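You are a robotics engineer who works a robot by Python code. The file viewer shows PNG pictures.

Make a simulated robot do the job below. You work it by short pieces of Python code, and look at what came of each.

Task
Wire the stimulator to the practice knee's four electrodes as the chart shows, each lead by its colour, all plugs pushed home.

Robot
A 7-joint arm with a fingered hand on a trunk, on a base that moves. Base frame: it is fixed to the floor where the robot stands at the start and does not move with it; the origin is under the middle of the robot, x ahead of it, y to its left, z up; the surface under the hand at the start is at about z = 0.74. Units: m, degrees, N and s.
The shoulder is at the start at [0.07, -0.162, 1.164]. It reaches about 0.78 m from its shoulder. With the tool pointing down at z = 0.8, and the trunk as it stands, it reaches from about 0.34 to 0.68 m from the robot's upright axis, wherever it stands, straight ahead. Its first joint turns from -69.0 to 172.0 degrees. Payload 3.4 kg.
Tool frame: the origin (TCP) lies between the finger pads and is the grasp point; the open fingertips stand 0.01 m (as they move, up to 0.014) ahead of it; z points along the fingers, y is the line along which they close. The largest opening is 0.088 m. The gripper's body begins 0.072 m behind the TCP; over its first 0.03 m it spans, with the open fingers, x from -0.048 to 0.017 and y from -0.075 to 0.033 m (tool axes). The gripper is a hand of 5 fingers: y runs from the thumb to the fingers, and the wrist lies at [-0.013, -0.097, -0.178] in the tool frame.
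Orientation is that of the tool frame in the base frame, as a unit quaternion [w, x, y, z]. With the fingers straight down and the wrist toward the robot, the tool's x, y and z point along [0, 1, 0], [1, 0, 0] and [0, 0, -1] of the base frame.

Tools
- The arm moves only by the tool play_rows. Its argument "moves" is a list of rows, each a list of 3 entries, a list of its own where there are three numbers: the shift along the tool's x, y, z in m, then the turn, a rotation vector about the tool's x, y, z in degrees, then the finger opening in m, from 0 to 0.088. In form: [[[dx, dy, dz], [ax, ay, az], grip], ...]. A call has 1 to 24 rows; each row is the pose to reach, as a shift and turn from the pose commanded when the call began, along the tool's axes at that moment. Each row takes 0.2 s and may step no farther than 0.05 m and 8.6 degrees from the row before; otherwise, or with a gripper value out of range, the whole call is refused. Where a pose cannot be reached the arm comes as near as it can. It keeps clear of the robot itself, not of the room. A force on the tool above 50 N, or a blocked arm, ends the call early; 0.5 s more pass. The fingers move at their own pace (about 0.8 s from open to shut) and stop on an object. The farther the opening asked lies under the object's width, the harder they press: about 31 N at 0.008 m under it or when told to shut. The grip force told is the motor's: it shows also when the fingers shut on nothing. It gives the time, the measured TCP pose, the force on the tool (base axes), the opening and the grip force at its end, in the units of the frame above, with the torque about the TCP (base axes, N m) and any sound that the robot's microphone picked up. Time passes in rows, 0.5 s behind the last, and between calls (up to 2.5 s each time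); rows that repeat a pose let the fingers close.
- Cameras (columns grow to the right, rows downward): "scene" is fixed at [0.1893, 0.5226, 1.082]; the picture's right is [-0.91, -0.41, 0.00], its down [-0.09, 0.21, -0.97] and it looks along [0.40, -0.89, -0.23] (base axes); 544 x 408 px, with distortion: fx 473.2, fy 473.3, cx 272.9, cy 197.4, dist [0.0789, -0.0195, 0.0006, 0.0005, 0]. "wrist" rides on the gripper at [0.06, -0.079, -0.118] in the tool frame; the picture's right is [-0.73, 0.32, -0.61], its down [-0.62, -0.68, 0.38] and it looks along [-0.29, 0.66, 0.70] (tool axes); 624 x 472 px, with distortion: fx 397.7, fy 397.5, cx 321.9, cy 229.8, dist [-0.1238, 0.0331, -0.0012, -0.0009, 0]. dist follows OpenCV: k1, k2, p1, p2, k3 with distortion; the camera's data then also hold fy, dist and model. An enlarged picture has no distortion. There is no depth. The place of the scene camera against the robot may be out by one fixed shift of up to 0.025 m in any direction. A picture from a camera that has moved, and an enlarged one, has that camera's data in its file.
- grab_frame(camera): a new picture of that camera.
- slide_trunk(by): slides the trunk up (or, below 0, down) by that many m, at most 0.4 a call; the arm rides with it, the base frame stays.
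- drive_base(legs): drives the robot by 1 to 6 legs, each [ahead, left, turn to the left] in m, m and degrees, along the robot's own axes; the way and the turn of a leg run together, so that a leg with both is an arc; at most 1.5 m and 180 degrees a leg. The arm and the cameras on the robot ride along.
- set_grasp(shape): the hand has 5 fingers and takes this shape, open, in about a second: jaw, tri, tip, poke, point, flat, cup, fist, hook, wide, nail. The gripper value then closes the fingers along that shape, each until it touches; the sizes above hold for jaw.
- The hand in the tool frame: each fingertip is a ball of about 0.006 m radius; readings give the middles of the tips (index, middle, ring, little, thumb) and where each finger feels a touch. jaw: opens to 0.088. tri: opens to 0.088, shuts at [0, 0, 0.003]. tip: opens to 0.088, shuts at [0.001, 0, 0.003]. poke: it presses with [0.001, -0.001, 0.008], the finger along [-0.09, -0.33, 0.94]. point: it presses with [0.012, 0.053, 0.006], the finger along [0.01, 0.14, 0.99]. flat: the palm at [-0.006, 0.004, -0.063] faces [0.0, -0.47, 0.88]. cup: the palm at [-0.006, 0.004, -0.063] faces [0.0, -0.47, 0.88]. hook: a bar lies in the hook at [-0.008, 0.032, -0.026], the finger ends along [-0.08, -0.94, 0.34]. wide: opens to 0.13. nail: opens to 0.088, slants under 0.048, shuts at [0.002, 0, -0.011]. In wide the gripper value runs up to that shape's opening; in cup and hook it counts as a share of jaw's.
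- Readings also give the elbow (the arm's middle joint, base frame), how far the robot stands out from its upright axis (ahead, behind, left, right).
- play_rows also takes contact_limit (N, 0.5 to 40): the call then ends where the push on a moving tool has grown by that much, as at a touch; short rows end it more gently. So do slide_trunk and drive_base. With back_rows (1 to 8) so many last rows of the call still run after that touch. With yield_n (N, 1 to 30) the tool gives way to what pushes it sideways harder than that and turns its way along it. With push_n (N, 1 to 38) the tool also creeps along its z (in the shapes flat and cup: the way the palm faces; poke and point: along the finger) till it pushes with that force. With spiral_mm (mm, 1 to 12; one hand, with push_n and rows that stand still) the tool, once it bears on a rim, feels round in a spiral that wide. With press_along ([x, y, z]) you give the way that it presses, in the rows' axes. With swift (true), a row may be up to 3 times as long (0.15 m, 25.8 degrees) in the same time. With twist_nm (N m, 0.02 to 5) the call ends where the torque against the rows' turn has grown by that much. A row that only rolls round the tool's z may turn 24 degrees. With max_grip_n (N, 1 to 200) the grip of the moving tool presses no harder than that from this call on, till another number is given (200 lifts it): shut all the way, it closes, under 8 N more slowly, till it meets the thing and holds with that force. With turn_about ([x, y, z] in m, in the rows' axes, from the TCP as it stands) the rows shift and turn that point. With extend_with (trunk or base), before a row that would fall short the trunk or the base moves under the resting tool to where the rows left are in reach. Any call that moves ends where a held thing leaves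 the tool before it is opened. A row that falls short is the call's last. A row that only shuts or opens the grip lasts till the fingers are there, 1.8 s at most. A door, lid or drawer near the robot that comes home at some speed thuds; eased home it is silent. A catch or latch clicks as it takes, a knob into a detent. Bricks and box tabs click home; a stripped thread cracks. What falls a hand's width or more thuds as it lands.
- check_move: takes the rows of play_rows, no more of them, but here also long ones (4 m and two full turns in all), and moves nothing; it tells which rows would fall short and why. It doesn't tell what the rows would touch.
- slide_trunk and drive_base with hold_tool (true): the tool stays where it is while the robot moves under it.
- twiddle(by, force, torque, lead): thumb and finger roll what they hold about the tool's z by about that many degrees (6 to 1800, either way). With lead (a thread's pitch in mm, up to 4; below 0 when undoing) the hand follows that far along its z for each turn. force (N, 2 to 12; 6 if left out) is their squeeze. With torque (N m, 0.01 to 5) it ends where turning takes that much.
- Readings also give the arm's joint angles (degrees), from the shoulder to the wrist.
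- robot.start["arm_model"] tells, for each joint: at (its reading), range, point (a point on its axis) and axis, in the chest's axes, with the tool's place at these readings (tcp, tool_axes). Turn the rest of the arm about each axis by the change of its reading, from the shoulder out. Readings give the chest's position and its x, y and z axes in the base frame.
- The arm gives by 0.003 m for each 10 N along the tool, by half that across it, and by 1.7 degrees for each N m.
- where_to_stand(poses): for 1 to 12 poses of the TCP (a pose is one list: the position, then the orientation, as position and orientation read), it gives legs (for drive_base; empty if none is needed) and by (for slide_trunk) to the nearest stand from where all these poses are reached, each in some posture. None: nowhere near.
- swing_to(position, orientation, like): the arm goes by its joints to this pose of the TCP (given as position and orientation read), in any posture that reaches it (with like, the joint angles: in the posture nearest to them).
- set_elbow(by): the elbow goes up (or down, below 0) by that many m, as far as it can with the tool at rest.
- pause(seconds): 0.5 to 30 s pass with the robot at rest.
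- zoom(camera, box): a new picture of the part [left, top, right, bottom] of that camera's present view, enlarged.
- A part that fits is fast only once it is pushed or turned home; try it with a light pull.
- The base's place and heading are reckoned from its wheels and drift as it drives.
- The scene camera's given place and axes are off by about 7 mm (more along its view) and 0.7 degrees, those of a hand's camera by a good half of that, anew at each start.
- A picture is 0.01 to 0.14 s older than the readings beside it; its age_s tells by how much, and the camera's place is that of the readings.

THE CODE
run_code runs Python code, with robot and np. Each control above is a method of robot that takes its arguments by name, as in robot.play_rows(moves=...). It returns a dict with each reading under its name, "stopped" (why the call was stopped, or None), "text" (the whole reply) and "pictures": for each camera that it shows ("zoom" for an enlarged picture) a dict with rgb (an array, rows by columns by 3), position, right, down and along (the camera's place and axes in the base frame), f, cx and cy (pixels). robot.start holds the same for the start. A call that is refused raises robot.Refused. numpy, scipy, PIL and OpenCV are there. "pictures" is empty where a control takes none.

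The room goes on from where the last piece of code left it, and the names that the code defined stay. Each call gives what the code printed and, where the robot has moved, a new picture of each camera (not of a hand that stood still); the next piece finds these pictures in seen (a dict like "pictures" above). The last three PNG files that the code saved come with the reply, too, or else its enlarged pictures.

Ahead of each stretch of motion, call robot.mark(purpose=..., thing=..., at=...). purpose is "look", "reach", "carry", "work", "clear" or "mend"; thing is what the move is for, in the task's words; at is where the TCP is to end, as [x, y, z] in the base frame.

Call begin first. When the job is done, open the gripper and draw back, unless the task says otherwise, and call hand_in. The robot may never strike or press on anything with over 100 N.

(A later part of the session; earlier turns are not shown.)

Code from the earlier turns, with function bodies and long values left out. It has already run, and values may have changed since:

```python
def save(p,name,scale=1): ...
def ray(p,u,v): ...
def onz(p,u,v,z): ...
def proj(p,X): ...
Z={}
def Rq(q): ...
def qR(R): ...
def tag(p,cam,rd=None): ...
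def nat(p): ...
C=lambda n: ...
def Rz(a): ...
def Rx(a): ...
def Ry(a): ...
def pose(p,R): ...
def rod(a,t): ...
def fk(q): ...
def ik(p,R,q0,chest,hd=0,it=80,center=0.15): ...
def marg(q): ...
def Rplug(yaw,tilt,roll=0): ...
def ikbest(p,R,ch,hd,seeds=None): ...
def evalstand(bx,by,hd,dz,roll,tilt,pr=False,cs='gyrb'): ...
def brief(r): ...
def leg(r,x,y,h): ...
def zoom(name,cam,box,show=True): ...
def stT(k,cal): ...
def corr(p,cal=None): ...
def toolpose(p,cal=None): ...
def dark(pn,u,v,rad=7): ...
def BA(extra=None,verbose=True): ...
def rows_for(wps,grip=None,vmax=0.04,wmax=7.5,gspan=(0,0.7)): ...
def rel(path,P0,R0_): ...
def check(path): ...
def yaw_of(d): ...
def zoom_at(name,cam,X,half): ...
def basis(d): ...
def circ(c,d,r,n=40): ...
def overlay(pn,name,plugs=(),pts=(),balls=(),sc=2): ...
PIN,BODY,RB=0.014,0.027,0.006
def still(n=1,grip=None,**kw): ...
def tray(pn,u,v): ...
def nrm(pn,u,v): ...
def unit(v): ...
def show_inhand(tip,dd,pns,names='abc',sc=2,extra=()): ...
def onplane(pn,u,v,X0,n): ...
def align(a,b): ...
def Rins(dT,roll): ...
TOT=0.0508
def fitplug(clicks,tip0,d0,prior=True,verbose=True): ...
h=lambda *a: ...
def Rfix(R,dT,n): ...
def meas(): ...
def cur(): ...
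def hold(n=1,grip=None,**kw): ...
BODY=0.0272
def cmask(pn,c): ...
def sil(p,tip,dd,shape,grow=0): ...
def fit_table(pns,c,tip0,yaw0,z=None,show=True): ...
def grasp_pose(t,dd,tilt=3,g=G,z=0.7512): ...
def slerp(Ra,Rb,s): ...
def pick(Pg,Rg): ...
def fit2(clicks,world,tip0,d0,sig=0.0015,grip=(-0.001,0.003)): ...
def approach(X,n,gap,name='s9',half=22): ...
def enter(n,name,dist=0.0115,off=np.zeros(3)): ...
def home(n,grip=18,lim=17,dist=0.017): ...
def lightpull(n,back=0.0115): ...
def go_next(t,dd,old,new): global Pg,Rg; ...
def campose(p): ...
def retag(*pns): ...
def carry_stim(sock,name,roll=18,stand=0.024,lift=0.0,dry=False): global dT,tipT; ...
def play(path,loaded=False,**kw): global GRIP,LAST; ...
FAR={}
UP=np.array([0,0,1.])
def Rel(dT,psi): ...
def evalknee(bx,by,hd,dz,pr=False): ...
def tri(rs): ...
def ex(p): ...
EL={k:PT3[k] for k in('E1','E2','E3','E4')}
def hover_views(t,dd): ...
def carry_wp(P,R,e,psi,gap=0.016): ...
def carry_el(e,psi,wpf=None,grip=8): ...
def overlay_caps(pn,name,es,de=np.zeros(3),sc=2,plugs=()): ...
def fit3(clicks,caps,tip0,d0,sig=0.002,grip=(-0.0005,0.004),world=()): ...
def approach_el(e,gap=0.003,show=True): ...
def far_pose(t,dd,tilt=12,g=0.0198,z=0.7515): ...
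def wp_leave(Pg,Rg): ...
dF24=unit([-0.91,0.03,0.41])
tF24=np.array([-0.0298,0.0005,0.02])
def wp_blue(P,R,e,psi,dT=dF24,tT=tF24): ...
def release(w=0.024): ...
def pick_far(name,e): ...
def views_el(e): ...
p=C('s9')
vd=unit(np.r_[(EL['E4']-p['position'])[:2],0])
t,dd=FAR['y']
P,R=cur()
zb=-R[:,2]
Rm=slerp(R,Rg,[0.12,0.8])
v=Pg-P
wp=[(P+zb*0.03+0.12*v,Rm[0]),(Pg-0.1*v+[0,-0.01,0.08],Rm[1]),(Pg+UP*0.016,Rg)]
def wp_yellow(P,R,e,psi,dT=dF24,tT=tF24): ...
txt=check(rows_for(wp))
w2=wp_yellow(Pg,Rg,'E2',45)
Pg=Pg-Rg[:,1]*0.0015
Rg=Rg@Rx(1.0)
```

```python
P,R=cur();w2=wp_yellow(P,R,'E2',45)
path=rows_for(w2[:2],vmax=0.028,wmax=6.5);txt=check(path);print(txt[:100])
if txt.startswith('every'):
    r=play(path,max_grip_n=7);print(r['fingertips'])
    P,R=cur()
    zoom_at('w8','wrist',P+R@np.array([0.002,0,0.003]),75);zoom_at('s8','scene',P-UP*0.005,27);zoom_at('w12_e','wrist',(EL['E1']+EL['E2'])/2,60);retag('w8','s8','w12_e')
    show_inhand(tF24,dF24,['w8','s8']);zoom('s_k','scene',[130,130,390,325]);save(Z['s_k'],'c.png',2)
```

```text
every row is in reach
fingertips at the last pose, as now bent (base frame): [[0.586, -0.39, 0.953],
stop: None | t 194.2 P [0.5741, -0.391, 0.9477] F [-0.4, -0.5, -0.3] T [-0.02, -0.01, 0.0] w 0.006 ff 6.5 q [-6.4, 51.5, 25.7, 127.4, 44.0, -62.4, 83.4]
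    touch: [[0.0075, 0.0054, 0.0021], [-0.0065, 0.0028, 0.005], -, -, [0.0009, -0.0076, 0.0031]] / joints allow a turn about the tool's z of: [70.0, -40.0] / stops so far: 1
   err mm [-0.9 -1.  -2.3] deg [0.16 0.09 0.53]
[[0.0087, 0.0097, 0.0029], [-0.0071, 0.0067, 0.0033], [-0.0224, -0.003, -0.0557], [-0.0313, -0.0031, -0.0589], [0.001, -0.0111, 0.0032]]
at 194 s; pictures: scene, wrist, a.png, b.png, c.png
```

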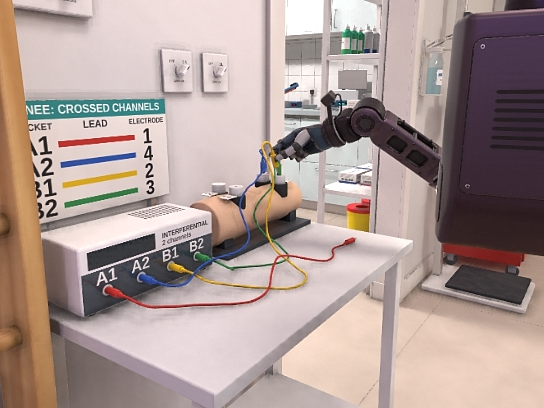

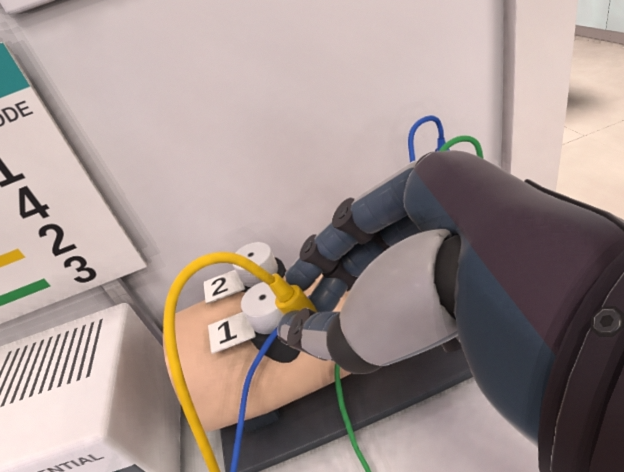

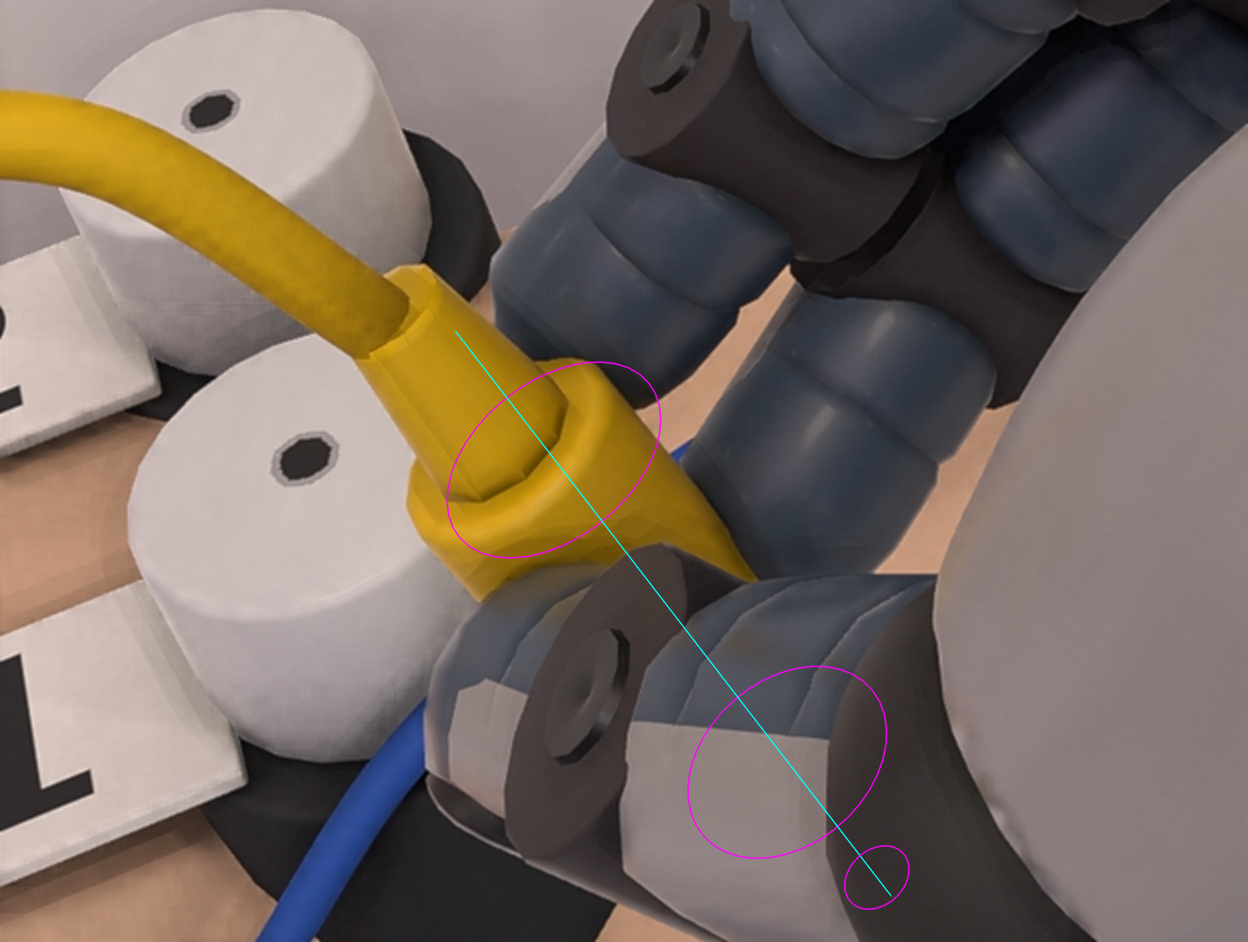

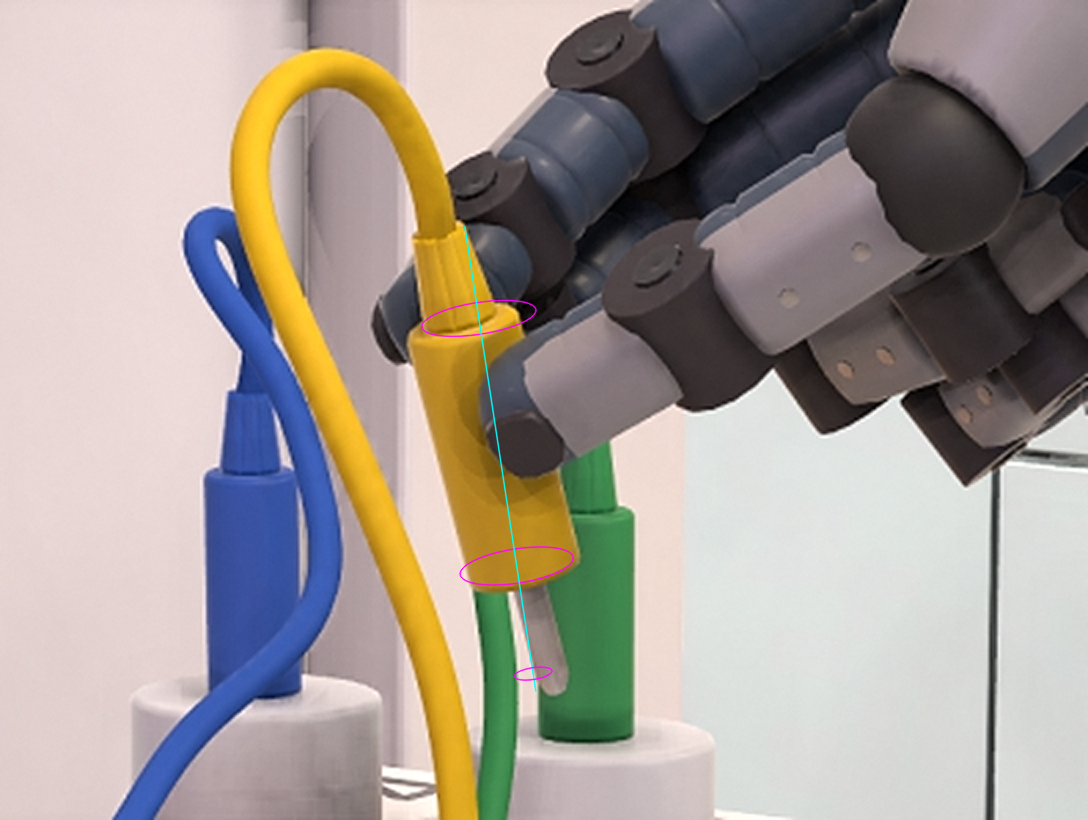

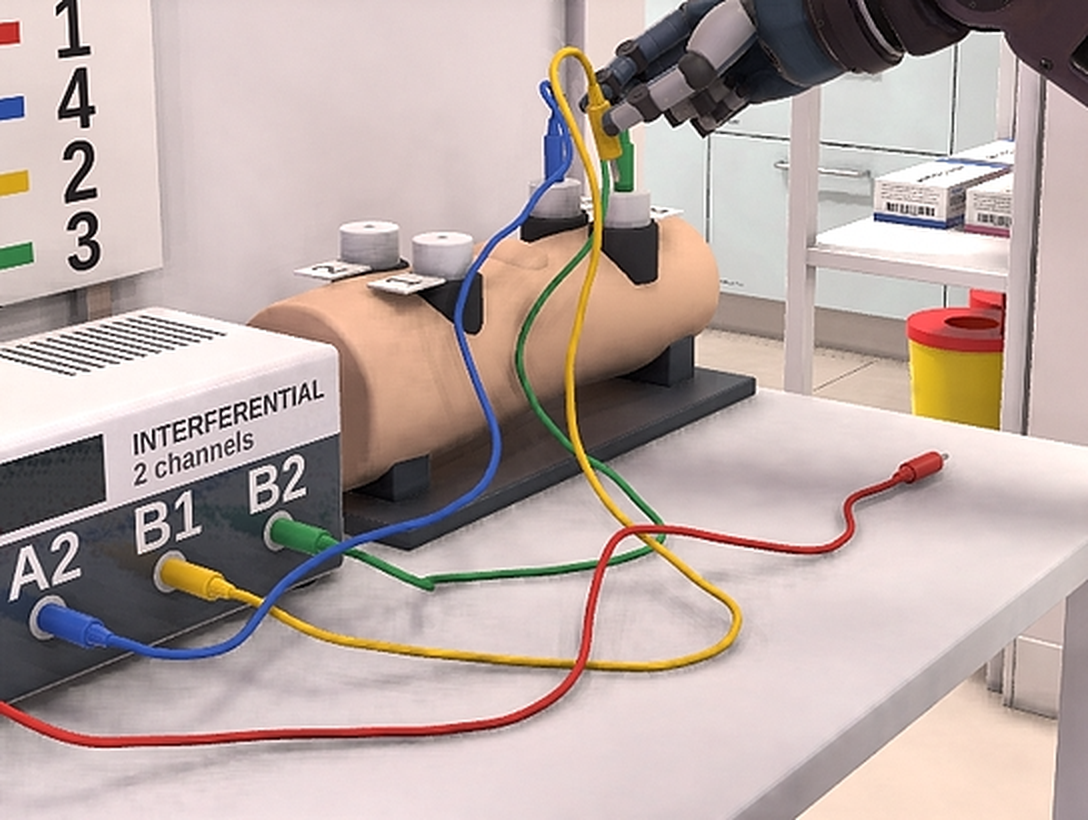

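```python
cl=h(('s8',0,556,695),('s8',TOT,439,229),('s8','e',413,365),('s8','e',465,565),('s8','e',567,495),('s8','e',578,555),('w8',TOT,392,313),('w8',PIN+BODY,508,447),('w8','e',640,415),('w8','e',740,560),('w8','e',425,540),('w8','e',475,595))
tipT,dT,DE=fit3(cl,[],tF24,dF24,world=[('w8',*dark('w8',105,55,14),EL['E2'],0.0008),('w8',*dark('w8',152.5,229,16),EL['E1'],0.0008)])
P,R=cur();w2=wp_yellow(P,R,'E2',45,dT,tipT)
wp=[(p-DE,R_) for p,R_ in w2[2:]]
path=rows_for(wp,vmax=0.022);txt=check(path+[(wp[-1][0]-UP*0.04,wp[-1][1],0)]);print(txt[:200])
if txt.startswith('every'):
    robot.mark(purpose='carry',thing='yellow lead to electrode 2',at=wp[-1][0].round(3).tolist())
    r=play(path);print(r['fingertips']);views_el('E2')
```

```text
tip [-0.0285 -0.0027  0.0171] dir [-0.942  -0.0257  0.3347] offset [ 0.      0.0009 -0.002   0.    ] res [ 0.3 -1.1 -0.2  1.6  0.5  0.2  0.9 -0.5  1.8 -0.2 -1.2 -0.9  1.2 -0.9
  0.1 -0.6  1.2  0.2  0.7 -0.2 -1.8  2.  -0.1  0.3  0.   0.   0.4 -1. ] sd [0.3 0.7 0.8 0.7 0.4 0.7 0.5 0.7 0.3]
every row is in reach
fingertips at the last pose, as now bent (base frame): [[0.72, -0.397, 0.894], [0.715, -0.398, 0.88], [0.66, -0.424, 0.885], [0.654, -0.427, 0.878], [0.706, -0.382, 0.887]]
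stop: None | t 197.9 P [0.7097, -0.3929, 0.9281] F [0.3, 0.0, 0.1] T [-0.03, 0.05, 0.01] w 0.006 ff 7.1 q [19.0, 40.1, 2.8, 99.9, 29.9, -43.8, 87.8]
    touch: [[0.0081, 0.0048, 0.0023], [-0.0058, 0.0028, 0.0055], -, -, [0.0013, -0.0077, 0.0027]] / joints allow a turn about the tool's z of: [130.0, -120.0] / stops so far: 1
   err mm [-1.   1.1 -0.6] deg [ 0.01  0.02 -0.05]
[[0.0087, 0.0097, 0.0029], [-0.0071, 0.0067, 0.0033], [-0.0224, -0.003, -0.0557], [-0.0313, -0.0031, -0.0589], [0.001, -0.0107, 0.0022]]
at 198 s; pictures: scene, wrist, a.png, b.png, c.png
```

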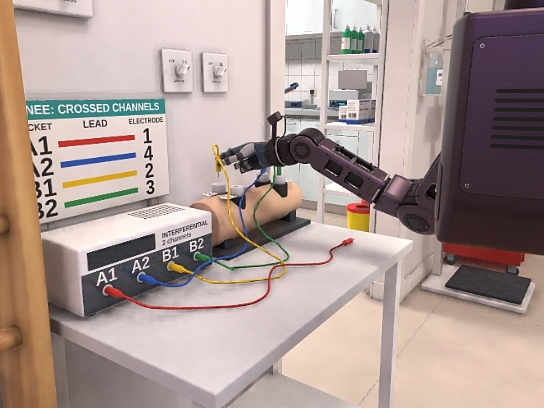

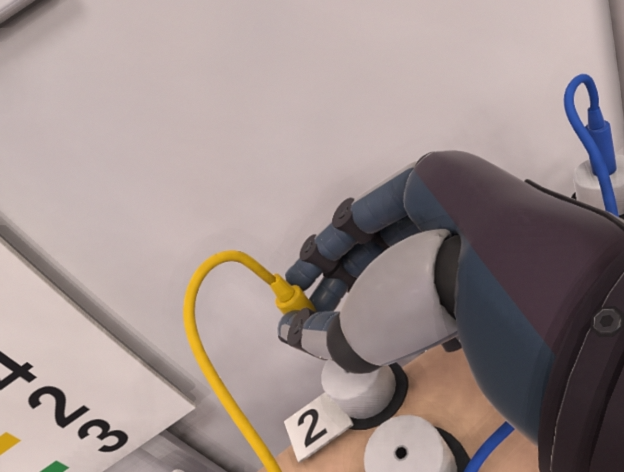

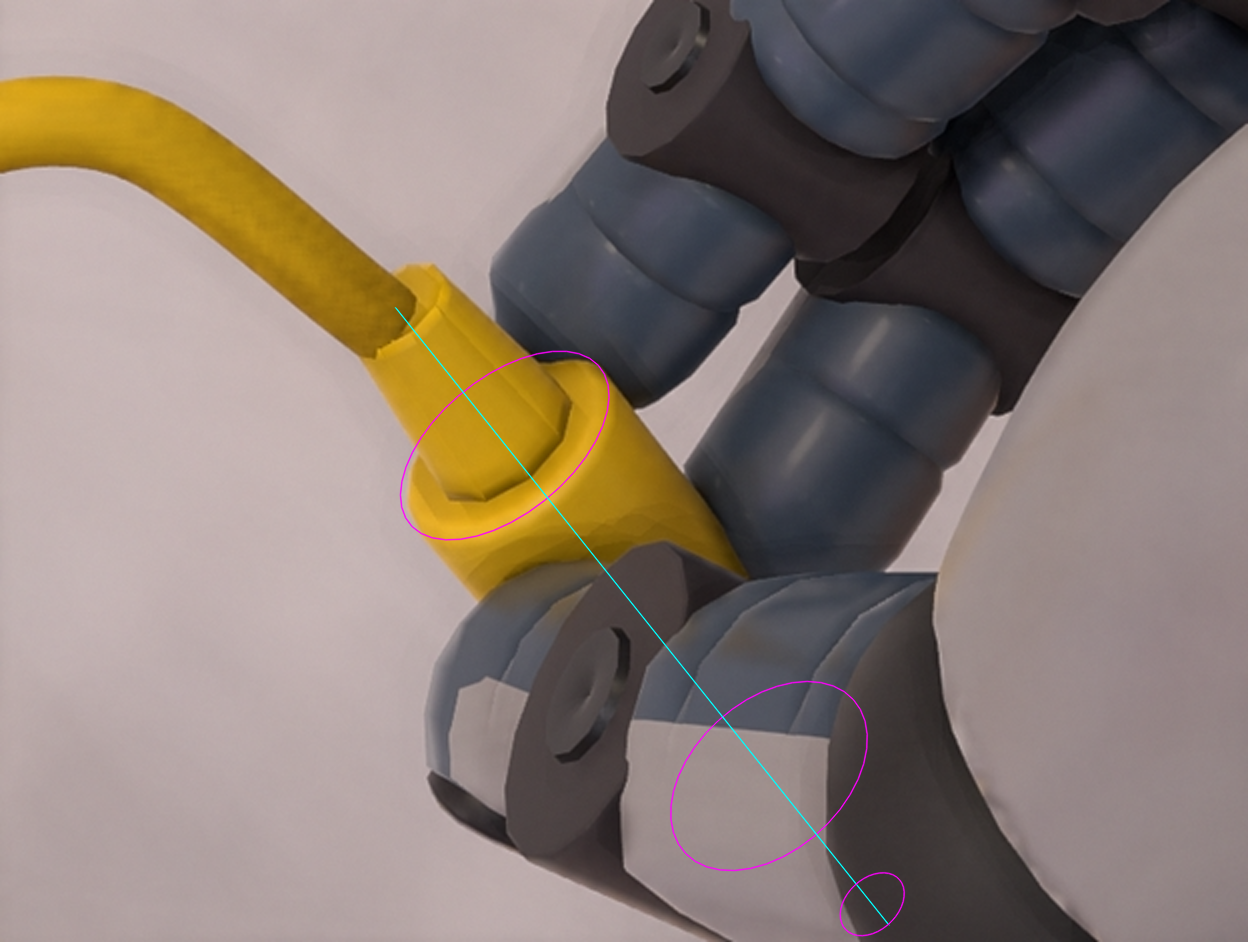

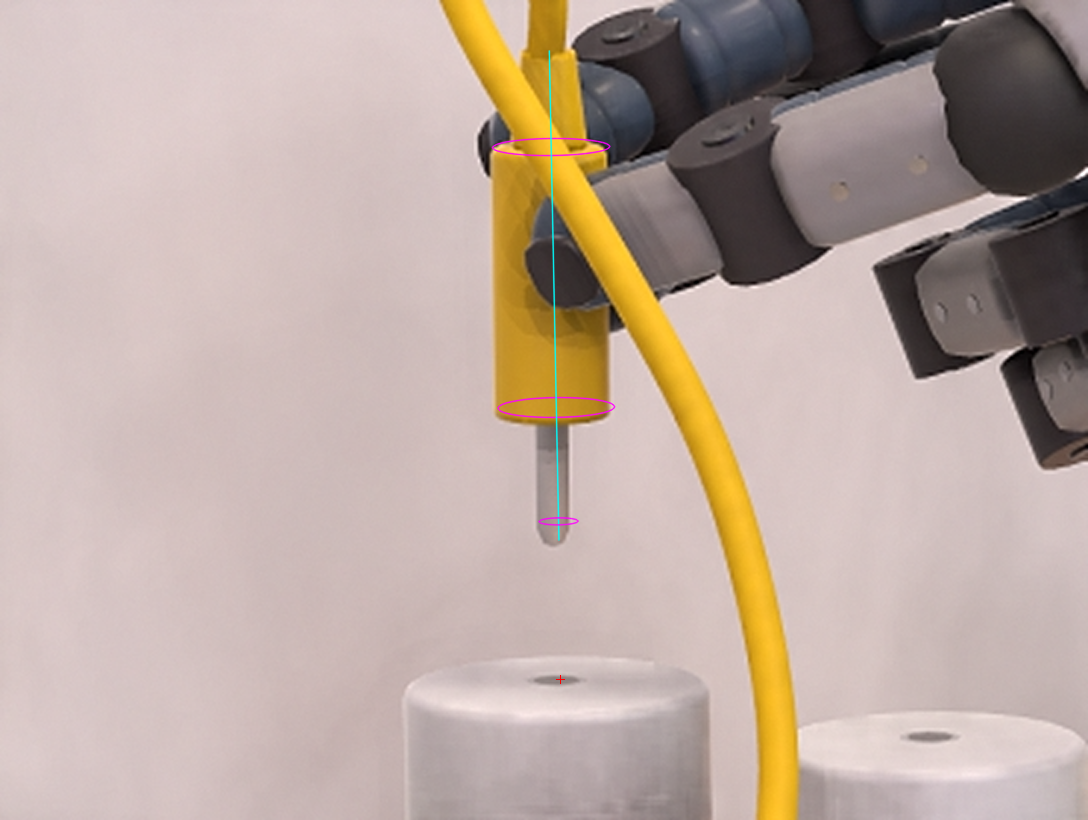

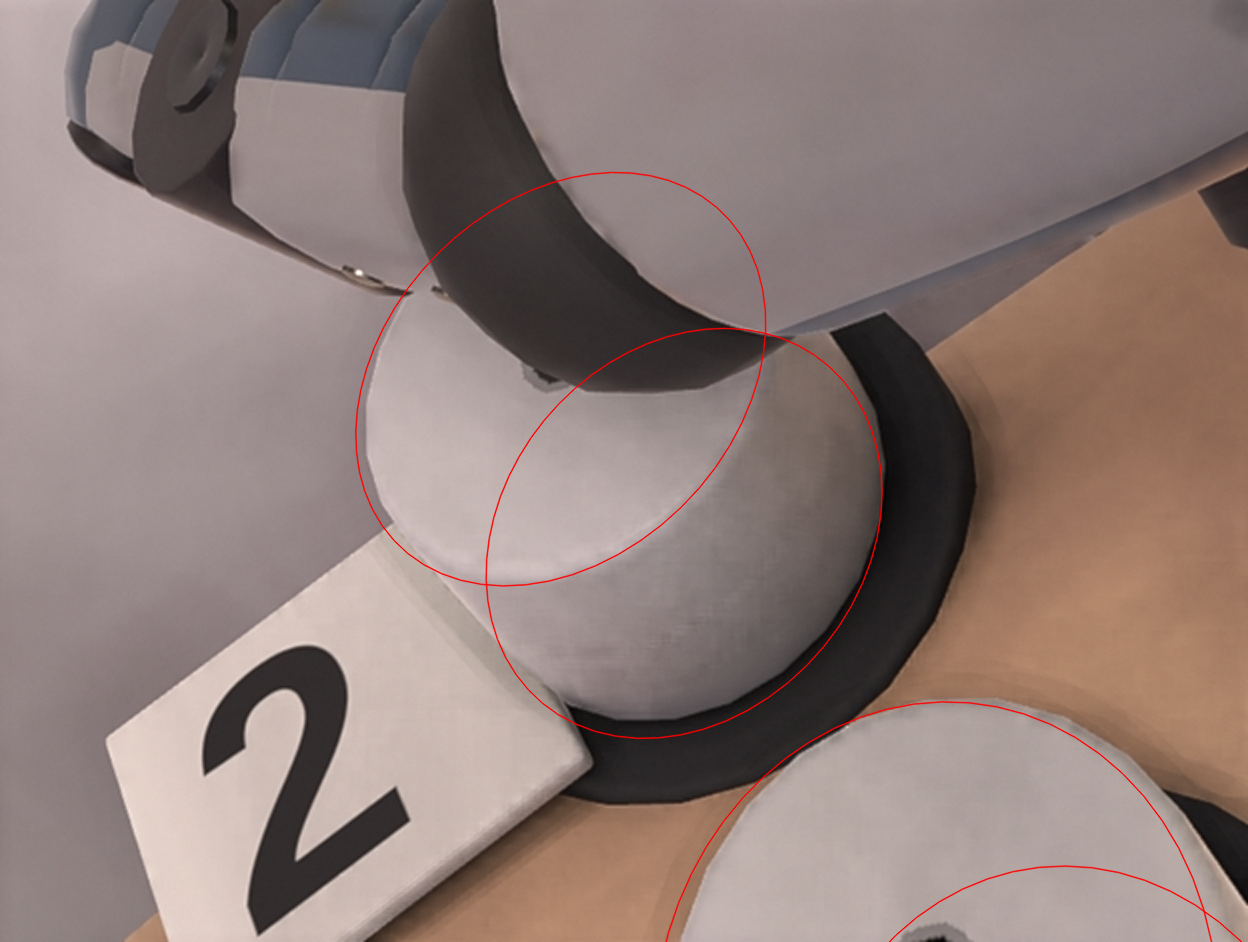

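```python
p=C('s8');EL['E2']=EL['E2']-p['right']*0.0004
cl=h(('s8',0,553,546),('s8',TOT,549,52),('s8','e',492,200),('s8','e',496,400),('s8','e',610,400),('w8',TOT,400,312),('w8',PIN+BODY,508,448),('w8','e',640,412),('w8','e',738,560),('w8','e',427,542),('w8','e',478,597))
caps=h(('w8c',('E2','side'),450,583),('w8c',('E2','side'),510,655),('w8c',('E2','side'),835,338),('w8c',('E2','bot'),650,720),('w8c',('E2','bot'),800,660),('w8c',('E2','bot'),885,470),('w8c',('E2','top'),366,430),('w8c',('E1','top'),970,699))
tipT,dT,DE=fit3(cl,caps,tipT,dT,grip=(-0.0015,0.006),world=[('w8c',553/2,368/2,EL['E2'],0.0005)])
P,R=cur();print(P+DE+R@tipT-EL['E2'],R@dT)
r=approach_el('E2')
```

```text
tip [-0.0285 -0.0033  0.0172] dir [-0.9389 -0.0386  0.3421] offset [-0.0001  0.0018 -0.0019  0.    ] res [ 0.5 -1.2 -0.3  1.   0.1 -0.3  0.1  1.3  0.  -0.2 -0.8  1.4 -0.8  0.4
 -0.9 -0.3  0.2  1.4 -0.8 -0.3 -0.1 -0.  -0.4 -0.3 -1.9 -0.8  0.6 -0.
 -0.   0.1 -0.   0.9 -1. ] sd [0.3 0.6 0.6 0.8 0.4 0.6 0.2 0.5 0.2]
[-0.0011  0.0017  0.0148] [-0.001   0.0151 -0.9999]
stop: None | t 198.7 P [0.711, -0.3929, 0.9163] F [0.5, 0.5, -0.7] T [-0.01, -0.01, -0.01] w 0.0061 ff 7.3 q [18.6, 39.6, 2.3, 98.7, 29.3, -42.2, 86.9]
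    touch: [[0.0081, 0.0054, 0.0029], [-0.0057, 0.0034, 0.0063], -, -, [0.0009, -0.0069, 0.0032]] / joints allow a turn about the tool's z of: [130.0, -120.0] / stops so far: 1
   err mm [-0.4  1.9 -0.4] deg [0.05 0.24 0.01]
[[0.0087, 0.0097, 0.0029], [-0.0071, 0.0067, 0.0033], [-0.0224, -0.003, -0.0557], [-0.0313, -0.0031, -0.0589], [0.001, -0.0107, 0.0022]]
at 199 s; pictures: scene, wrist, b.png, a.png
```

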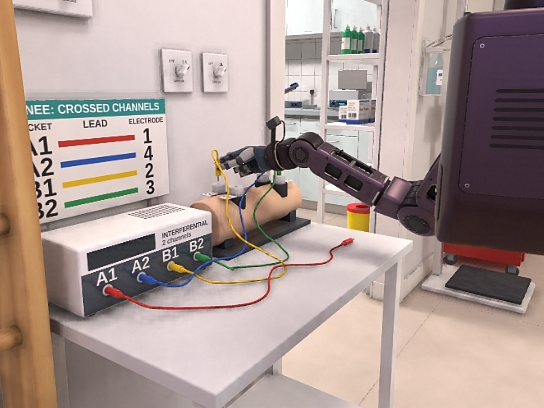

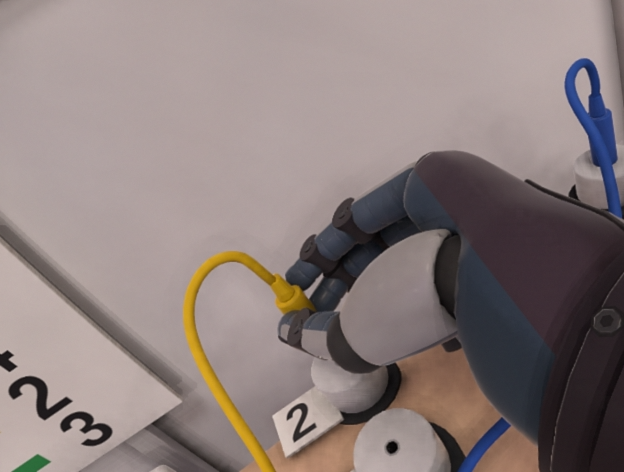

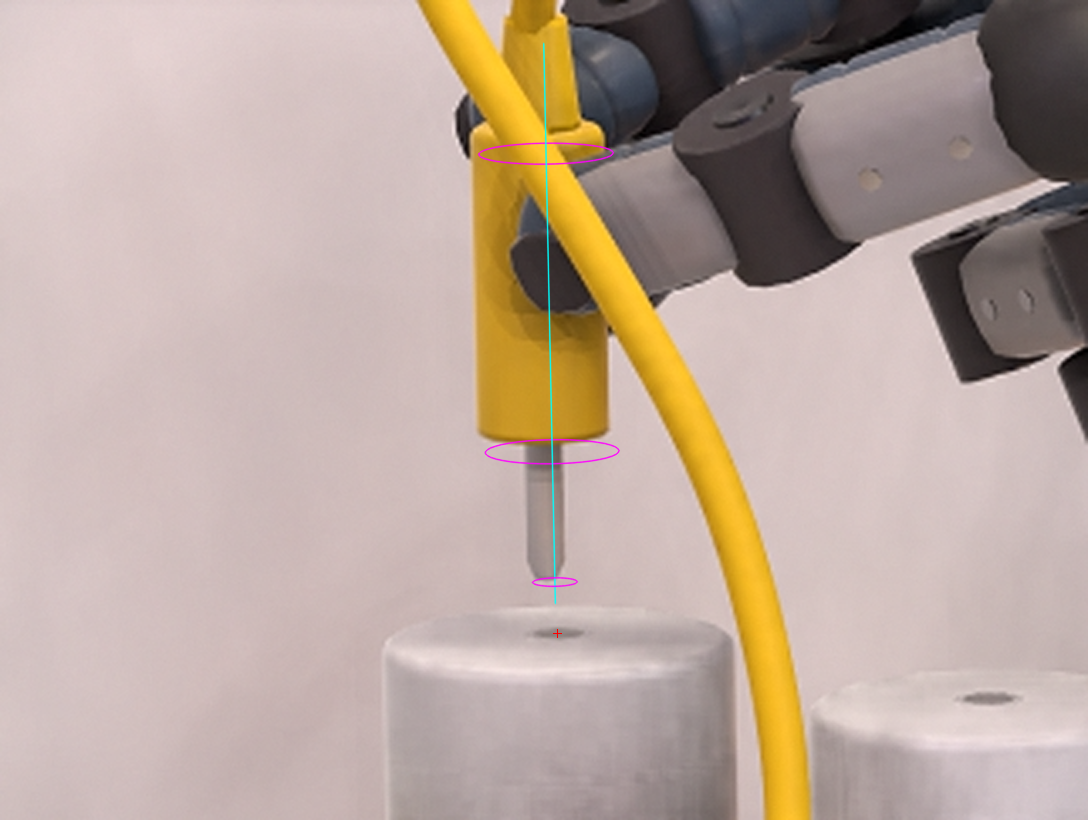

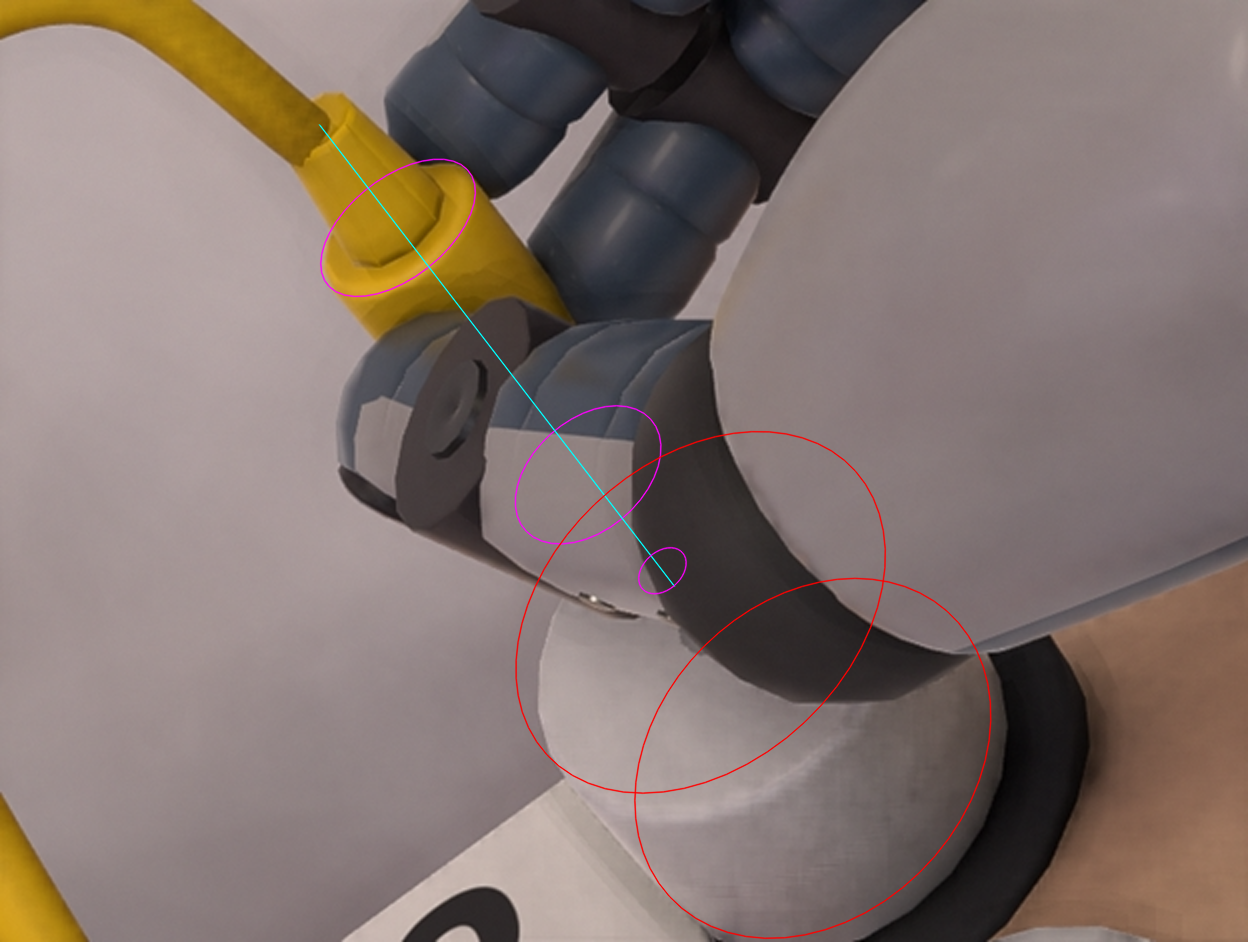

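```python
print(tipT,dT,DE,EL)
print(cur())
try: print(cl, caps)
except Exception as ex: print(ex)
```

```text
[-0.0285 -0.0033  0.0172] [-0.9389 -0.0386  0.3421] [-0.0001  0.0018 -0.0019] {'E1': array([ 0.6663, -0.3789,  0.8791]), 'E2': array([ 0.7154, -0.3876,  0.879 ]), 'E3': array([ 0.6358, -0.5457,  0.8791]), 'E4': array([ 0.6846, -0.5545,  0.8791])}
(array([ 0.7113, -0.3942,  0.9166]), array([[ 0.2611,  0.5726,  0.7772],
       [ 0.2256, -0.819 ,  0.5276],
       [ 0.9386,  0.0376, -0.343 ]]))
[('s8', 0, 276.25, 272.75), ('s8', 0.0508, 274.25, 25.75), ('s8', 'e', 245.75, 99.75), ('s8', 'e', 247.75, 199.75), ('s8', 'e', 304.75, 199.75), ('w8', 0.0508, 199.75, 155.75), ('w8', 0.0412, 253.75, 223.75), ('w8', 'e', 319.75, 205.75), ('w8', 'e', 368.75, 279.75), ('w8', 'e', 213.25, 270.75), ('w8', 'e', 238.75, 298.25)] [('w8c', ('E2', 'side'), 224.75, 291.25), ('w8c', ('E2', 'side'), 254.75, 327.25), ('w8c', ('E2', 'side'), 417.25, 168.75), ('w8c', ('E2', 'bot'), 324.75, 359.75), ('w8c', ('E2', 'bot'), 399.75, 329.75), ('w8c', ('E2', 'bot'), 442.25, 234.75), ('w8c', ('E2', 'top'), 182.75, 214.75), ('w8c', ('E1', 'top'), 484.75, 349.25)]
at 199 s; pictures: none, as the robot has not moved
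```

```python
cl=h(('s8',0,546,581),('s8',0.0508,536,17),('s8','e',473,200),('s8','e',478,420),('s8','e',608,420),
     ('w8',0.0508,322,127),('w8',0.0412,399,229),('w8','e',495,200),('w8','e',565,308),('w8','e',342,298),('w8','e',378,335))
caps=h(('w8',('E2','top'),538,700),('w8',('E2','side'),570,783),('w8',('E2','side'),650,870),('w8',('E2','bot'),1007,730),('w8',('E2','bot'),940,885))
t2,d2,de2=fit3(cl,caps,tipT,dT,grip=(-0.0015,0.006),world=[('s8',558/2-.25,633/2-.25,EL['E2'])])
P,R=cur()
print('e',(P+de2+R@t2-EL['E2'])*1000, R@d2)
overlay('s8','b.png',[(P+de2+R@t2,R@d2)],pts=[EL['E2']],sc=2)
overlay_caps('w8','a.png',['E2'],de=de2,plugs=[(P+R@t2,R@d2)])
```

```text
tip [-0.0288 -0.0028  0.0181] dir [-0.9375 -0.0426  0.3454] offset [-0.0002  0.0019  0.0009  0.0001] res [ 0.1 -0.7  0.1  1.4  0.2 -0.1 -0.4  1.   0.1 -0.2 -1.5  1.5 -0.8  0.3
 -1.4 -0.   0.3 -0.3  0.3  0.   1.5 -1.  -0.   1.  -0.  -0.   0.2 -0.1
  1.   0.5] sd [0.3 0.6 0.4 0.8 0.4 0.5 0.3 0.3 0.2]
e [0.5947 0.7415 5.0981] [-0.0008  0.0056 -1.    ]
at 199 s; pictures: b.png, a.png
```

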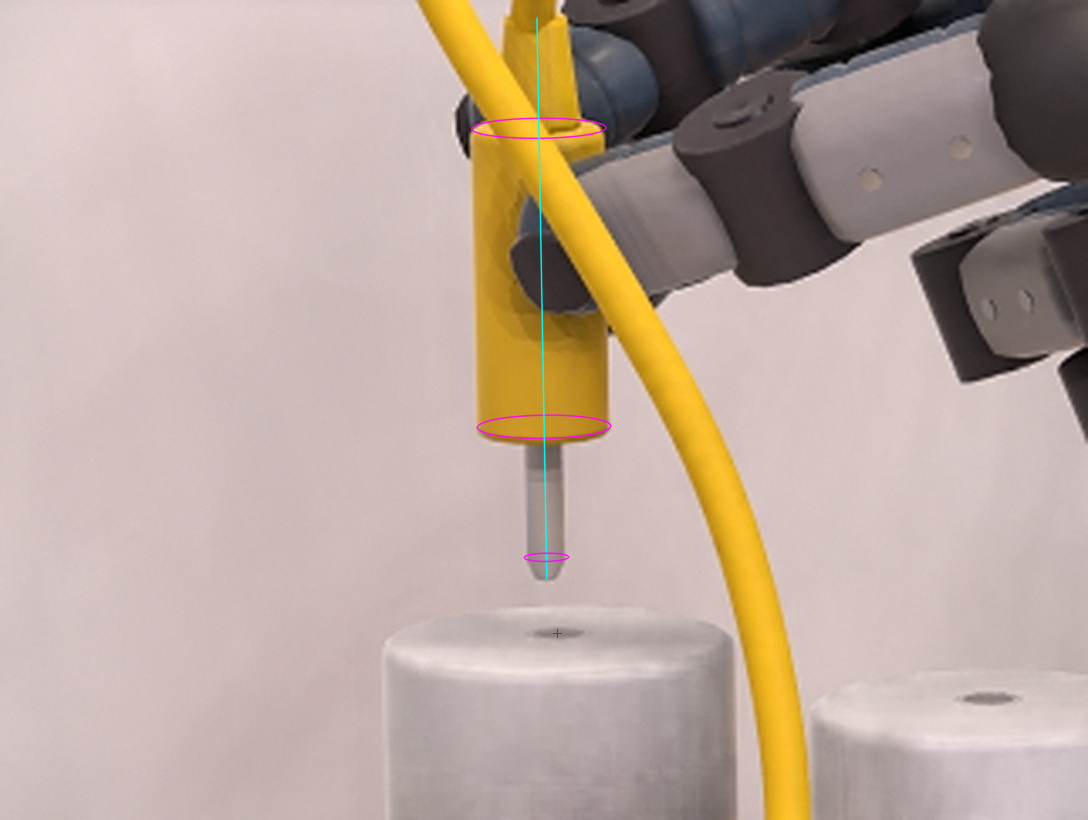

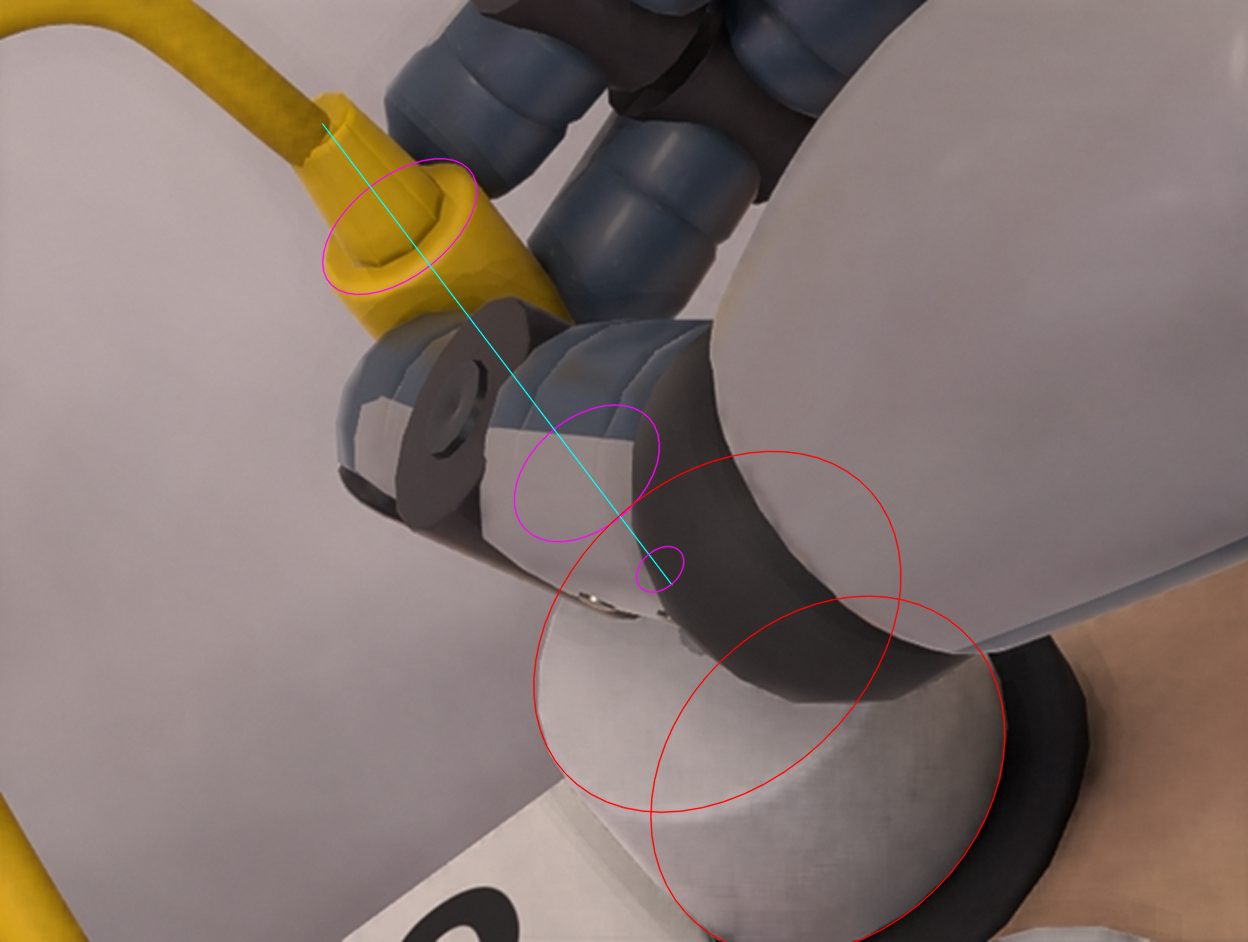

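```python
tipT,dT,DE=t2,d2,de2
P,R=cur();e=P+DE+R@tipT-EL['E2']
r=enter(-UP,'yellow plug into electrode 2',dist=e[2]+0.0085,off=-e*np.array([1,1,0]))
print(r['text'])
zoom_at('s8','scene',EL['E2']+UP*0.02,22);retag('s8');P,R=cur()
overlay('s8','b.png',[(P+DE+R@tipT,R@dT)],pts=[EL['E2']],sc=2)
```

```text
stop: None | t 200.6 P [0.7105, -0.3953, 0.9044] F [-1.4, 0.3, 1.7] T [0.02, 0.0, -0.01] w 0.0062 ff 7.3 q [17.4, 39.1, 2.4, 97.4, 29.3, -39.9, 86.1]
    touch: [[0.0087, 0.0048, 0.0029], [-0.0043, 0.0034, 0.0068], -, -, [0.0024, -0.0071, 0.0038]] / joints allow a turn about the tool's z of: [130.0, -110.0] / stops so far: 1
   err mm [-0.2 -0.4  1.4] deg [0.03 0.17 0.  ]
clock: 200.6
position: [0.7105, -0.3953, 0.9044]
orientation: [-0.158, 0.779, 0.256, 0.55]
wrist_force: [-1.4, 0.3, 1.7]
wrist_torque: [0.02, 0.0, -0.01]
grip_width: 0.0062
finger_force: 7.3
shape: tri
fingertips: [[0.008, 0.0087, 0.0037], [-0.0071, 0.0067, 0.0033], [-0.0224, -0.003, -0.0557], [-0.0313, -0.0031, -0.0589], [0.0011, -0.01, 0.0033]]
touch: [[0.0087, 0.0048, 0.0029], [-0.0043, 0.0034, 0.0068], -, -, [0.0024, -0.0071, 0.0038]]
joint angles: [17.4, 39.1, 2.4, 97.4, 29.3, -39.9, 86.1]
elbow: [0.2674, -0.4038, 0.8608]
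joints allow a turn about the tool's z of: [130.0, -110.0]
trunk travel left (down, up): [-0.567, 0.373]
robot x, y, heading: [0.098, -0.0465, -0.1]
stands out: [0.631, 0.261, 0.261, 0.432]
chest position: [0.0977, -0.0494, 1.0819]
chest axes: [[1.0, -0.0003, -0.0001], [0.0003, 1.0, 0.0019], [0.0001, -0.0019, 1.0]]
stops so far: 1
at 201 s; pictures: scene, wrist, b.png
```

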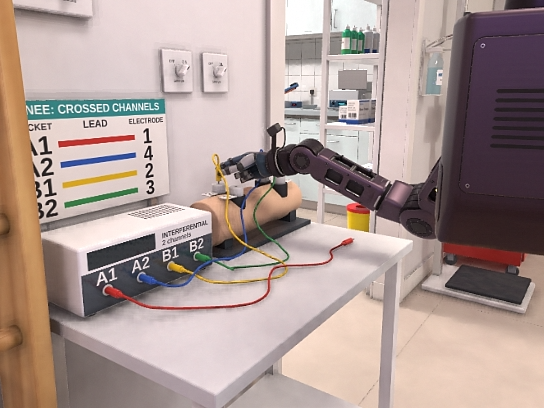

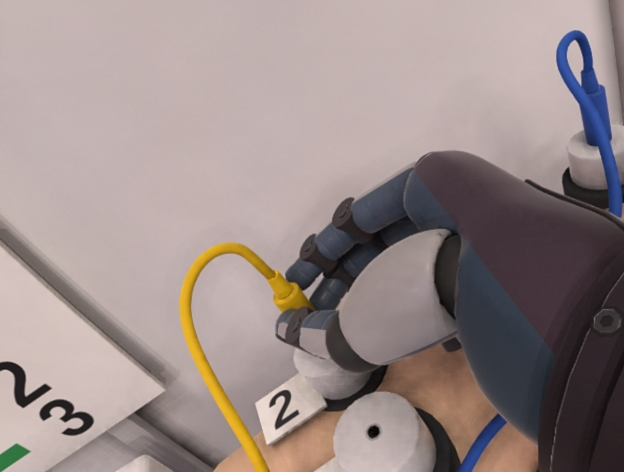

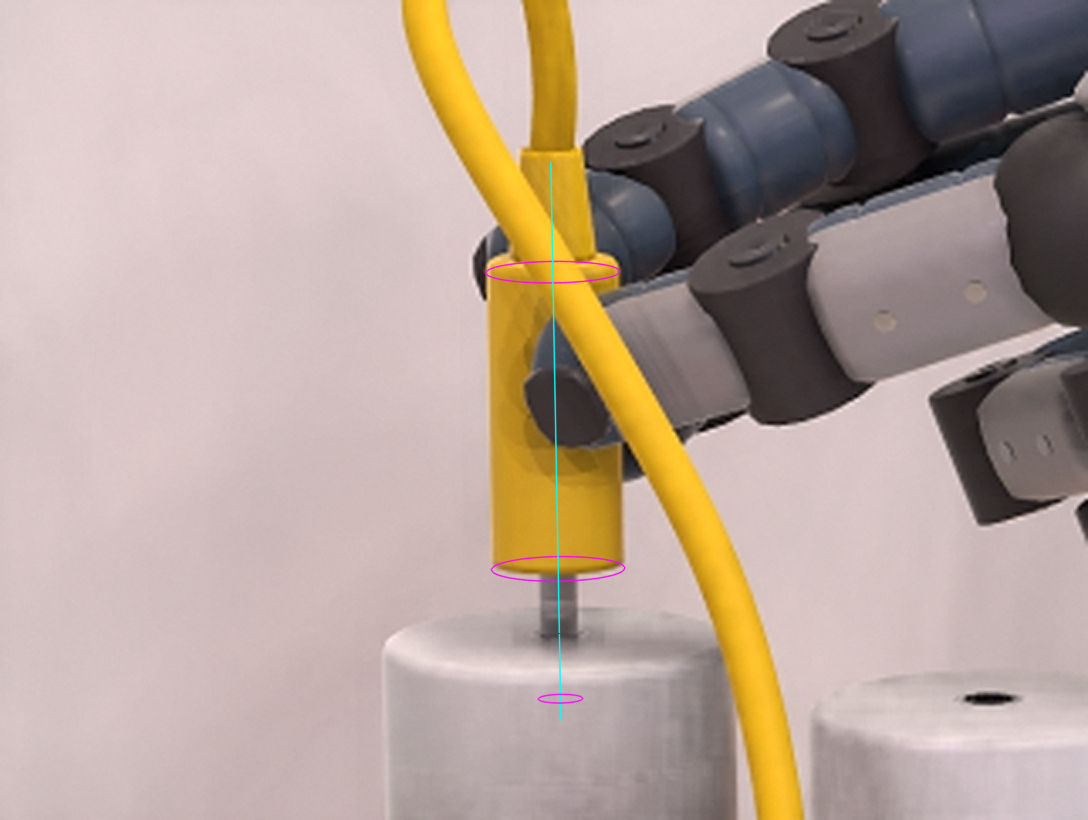

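```python
r=home(-UP,grip=16,lim=17,dist=0.0185)
print(r['text'][:400])
zoom_at('s8','scene',EL['E2']+UP*0.02,22);retag('s8');P,R=cur()
overlay('s8','b.png',[(EL['E2']-UP*0.0135,-UP)],pts=[EL['E2']],sc=2)
```

```text
stop: None | t 204.1 P [0.7067, -0.3956, 0.8912] F [-4.0, -1.0, 11.3] T [0.04, -0.01, 0.01] w 0.0064 ff 5.0 q [15.8, 38.4, 2.6, 96.0, 29.3, -36.8, 85.2]
    touch: [[0.0073, 0.0025, 0.0048], [-0.0106, -0.0008, 0.0071], -, -, [0.0033, -0.0036, 0.0067]] / joints allow a turn about the tool's z of: [130.0, -110.0] / stops so far: 1
   err mm [-3.9 -0.6  6. ] deg [ 0.04 -0.48  0.04]
advance 0.01319999999999999 [[0.007, 0.0059, 0.002], [-0.0088, 0.0017, 0.0014], [-0.0209, -0.0064, -0.0512], [-0.0309, -0.0068, -0.0553], [0.0023, -0.0045, -0.0003]]
clock: 204.1
position: [0.7067, -0.3956, 0.8912]
orientation: [-0.157, 0.776, 0.257, 0.554]
wrist_force: [-4.0, -1.0, 11.3]
wrist_torque: [0.04, -0.01, 0.01]
grip_width: 0.0064
finger_force: 5.0
shape: tri
fingertips: [[0.007, 0.0059, 0.002], [-0.0088, 0.0017, 0.0014], [-0.0209, -0.0064, -0.0512], [-0.0309, -0.0068, -0.0553], [0.0023, -0.0045, -0.0003]]
touch: [[0.0073, 0.0025, 0.0048], [-0.0106,
at 204 s; pictures: scene, wrist, b.png
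```

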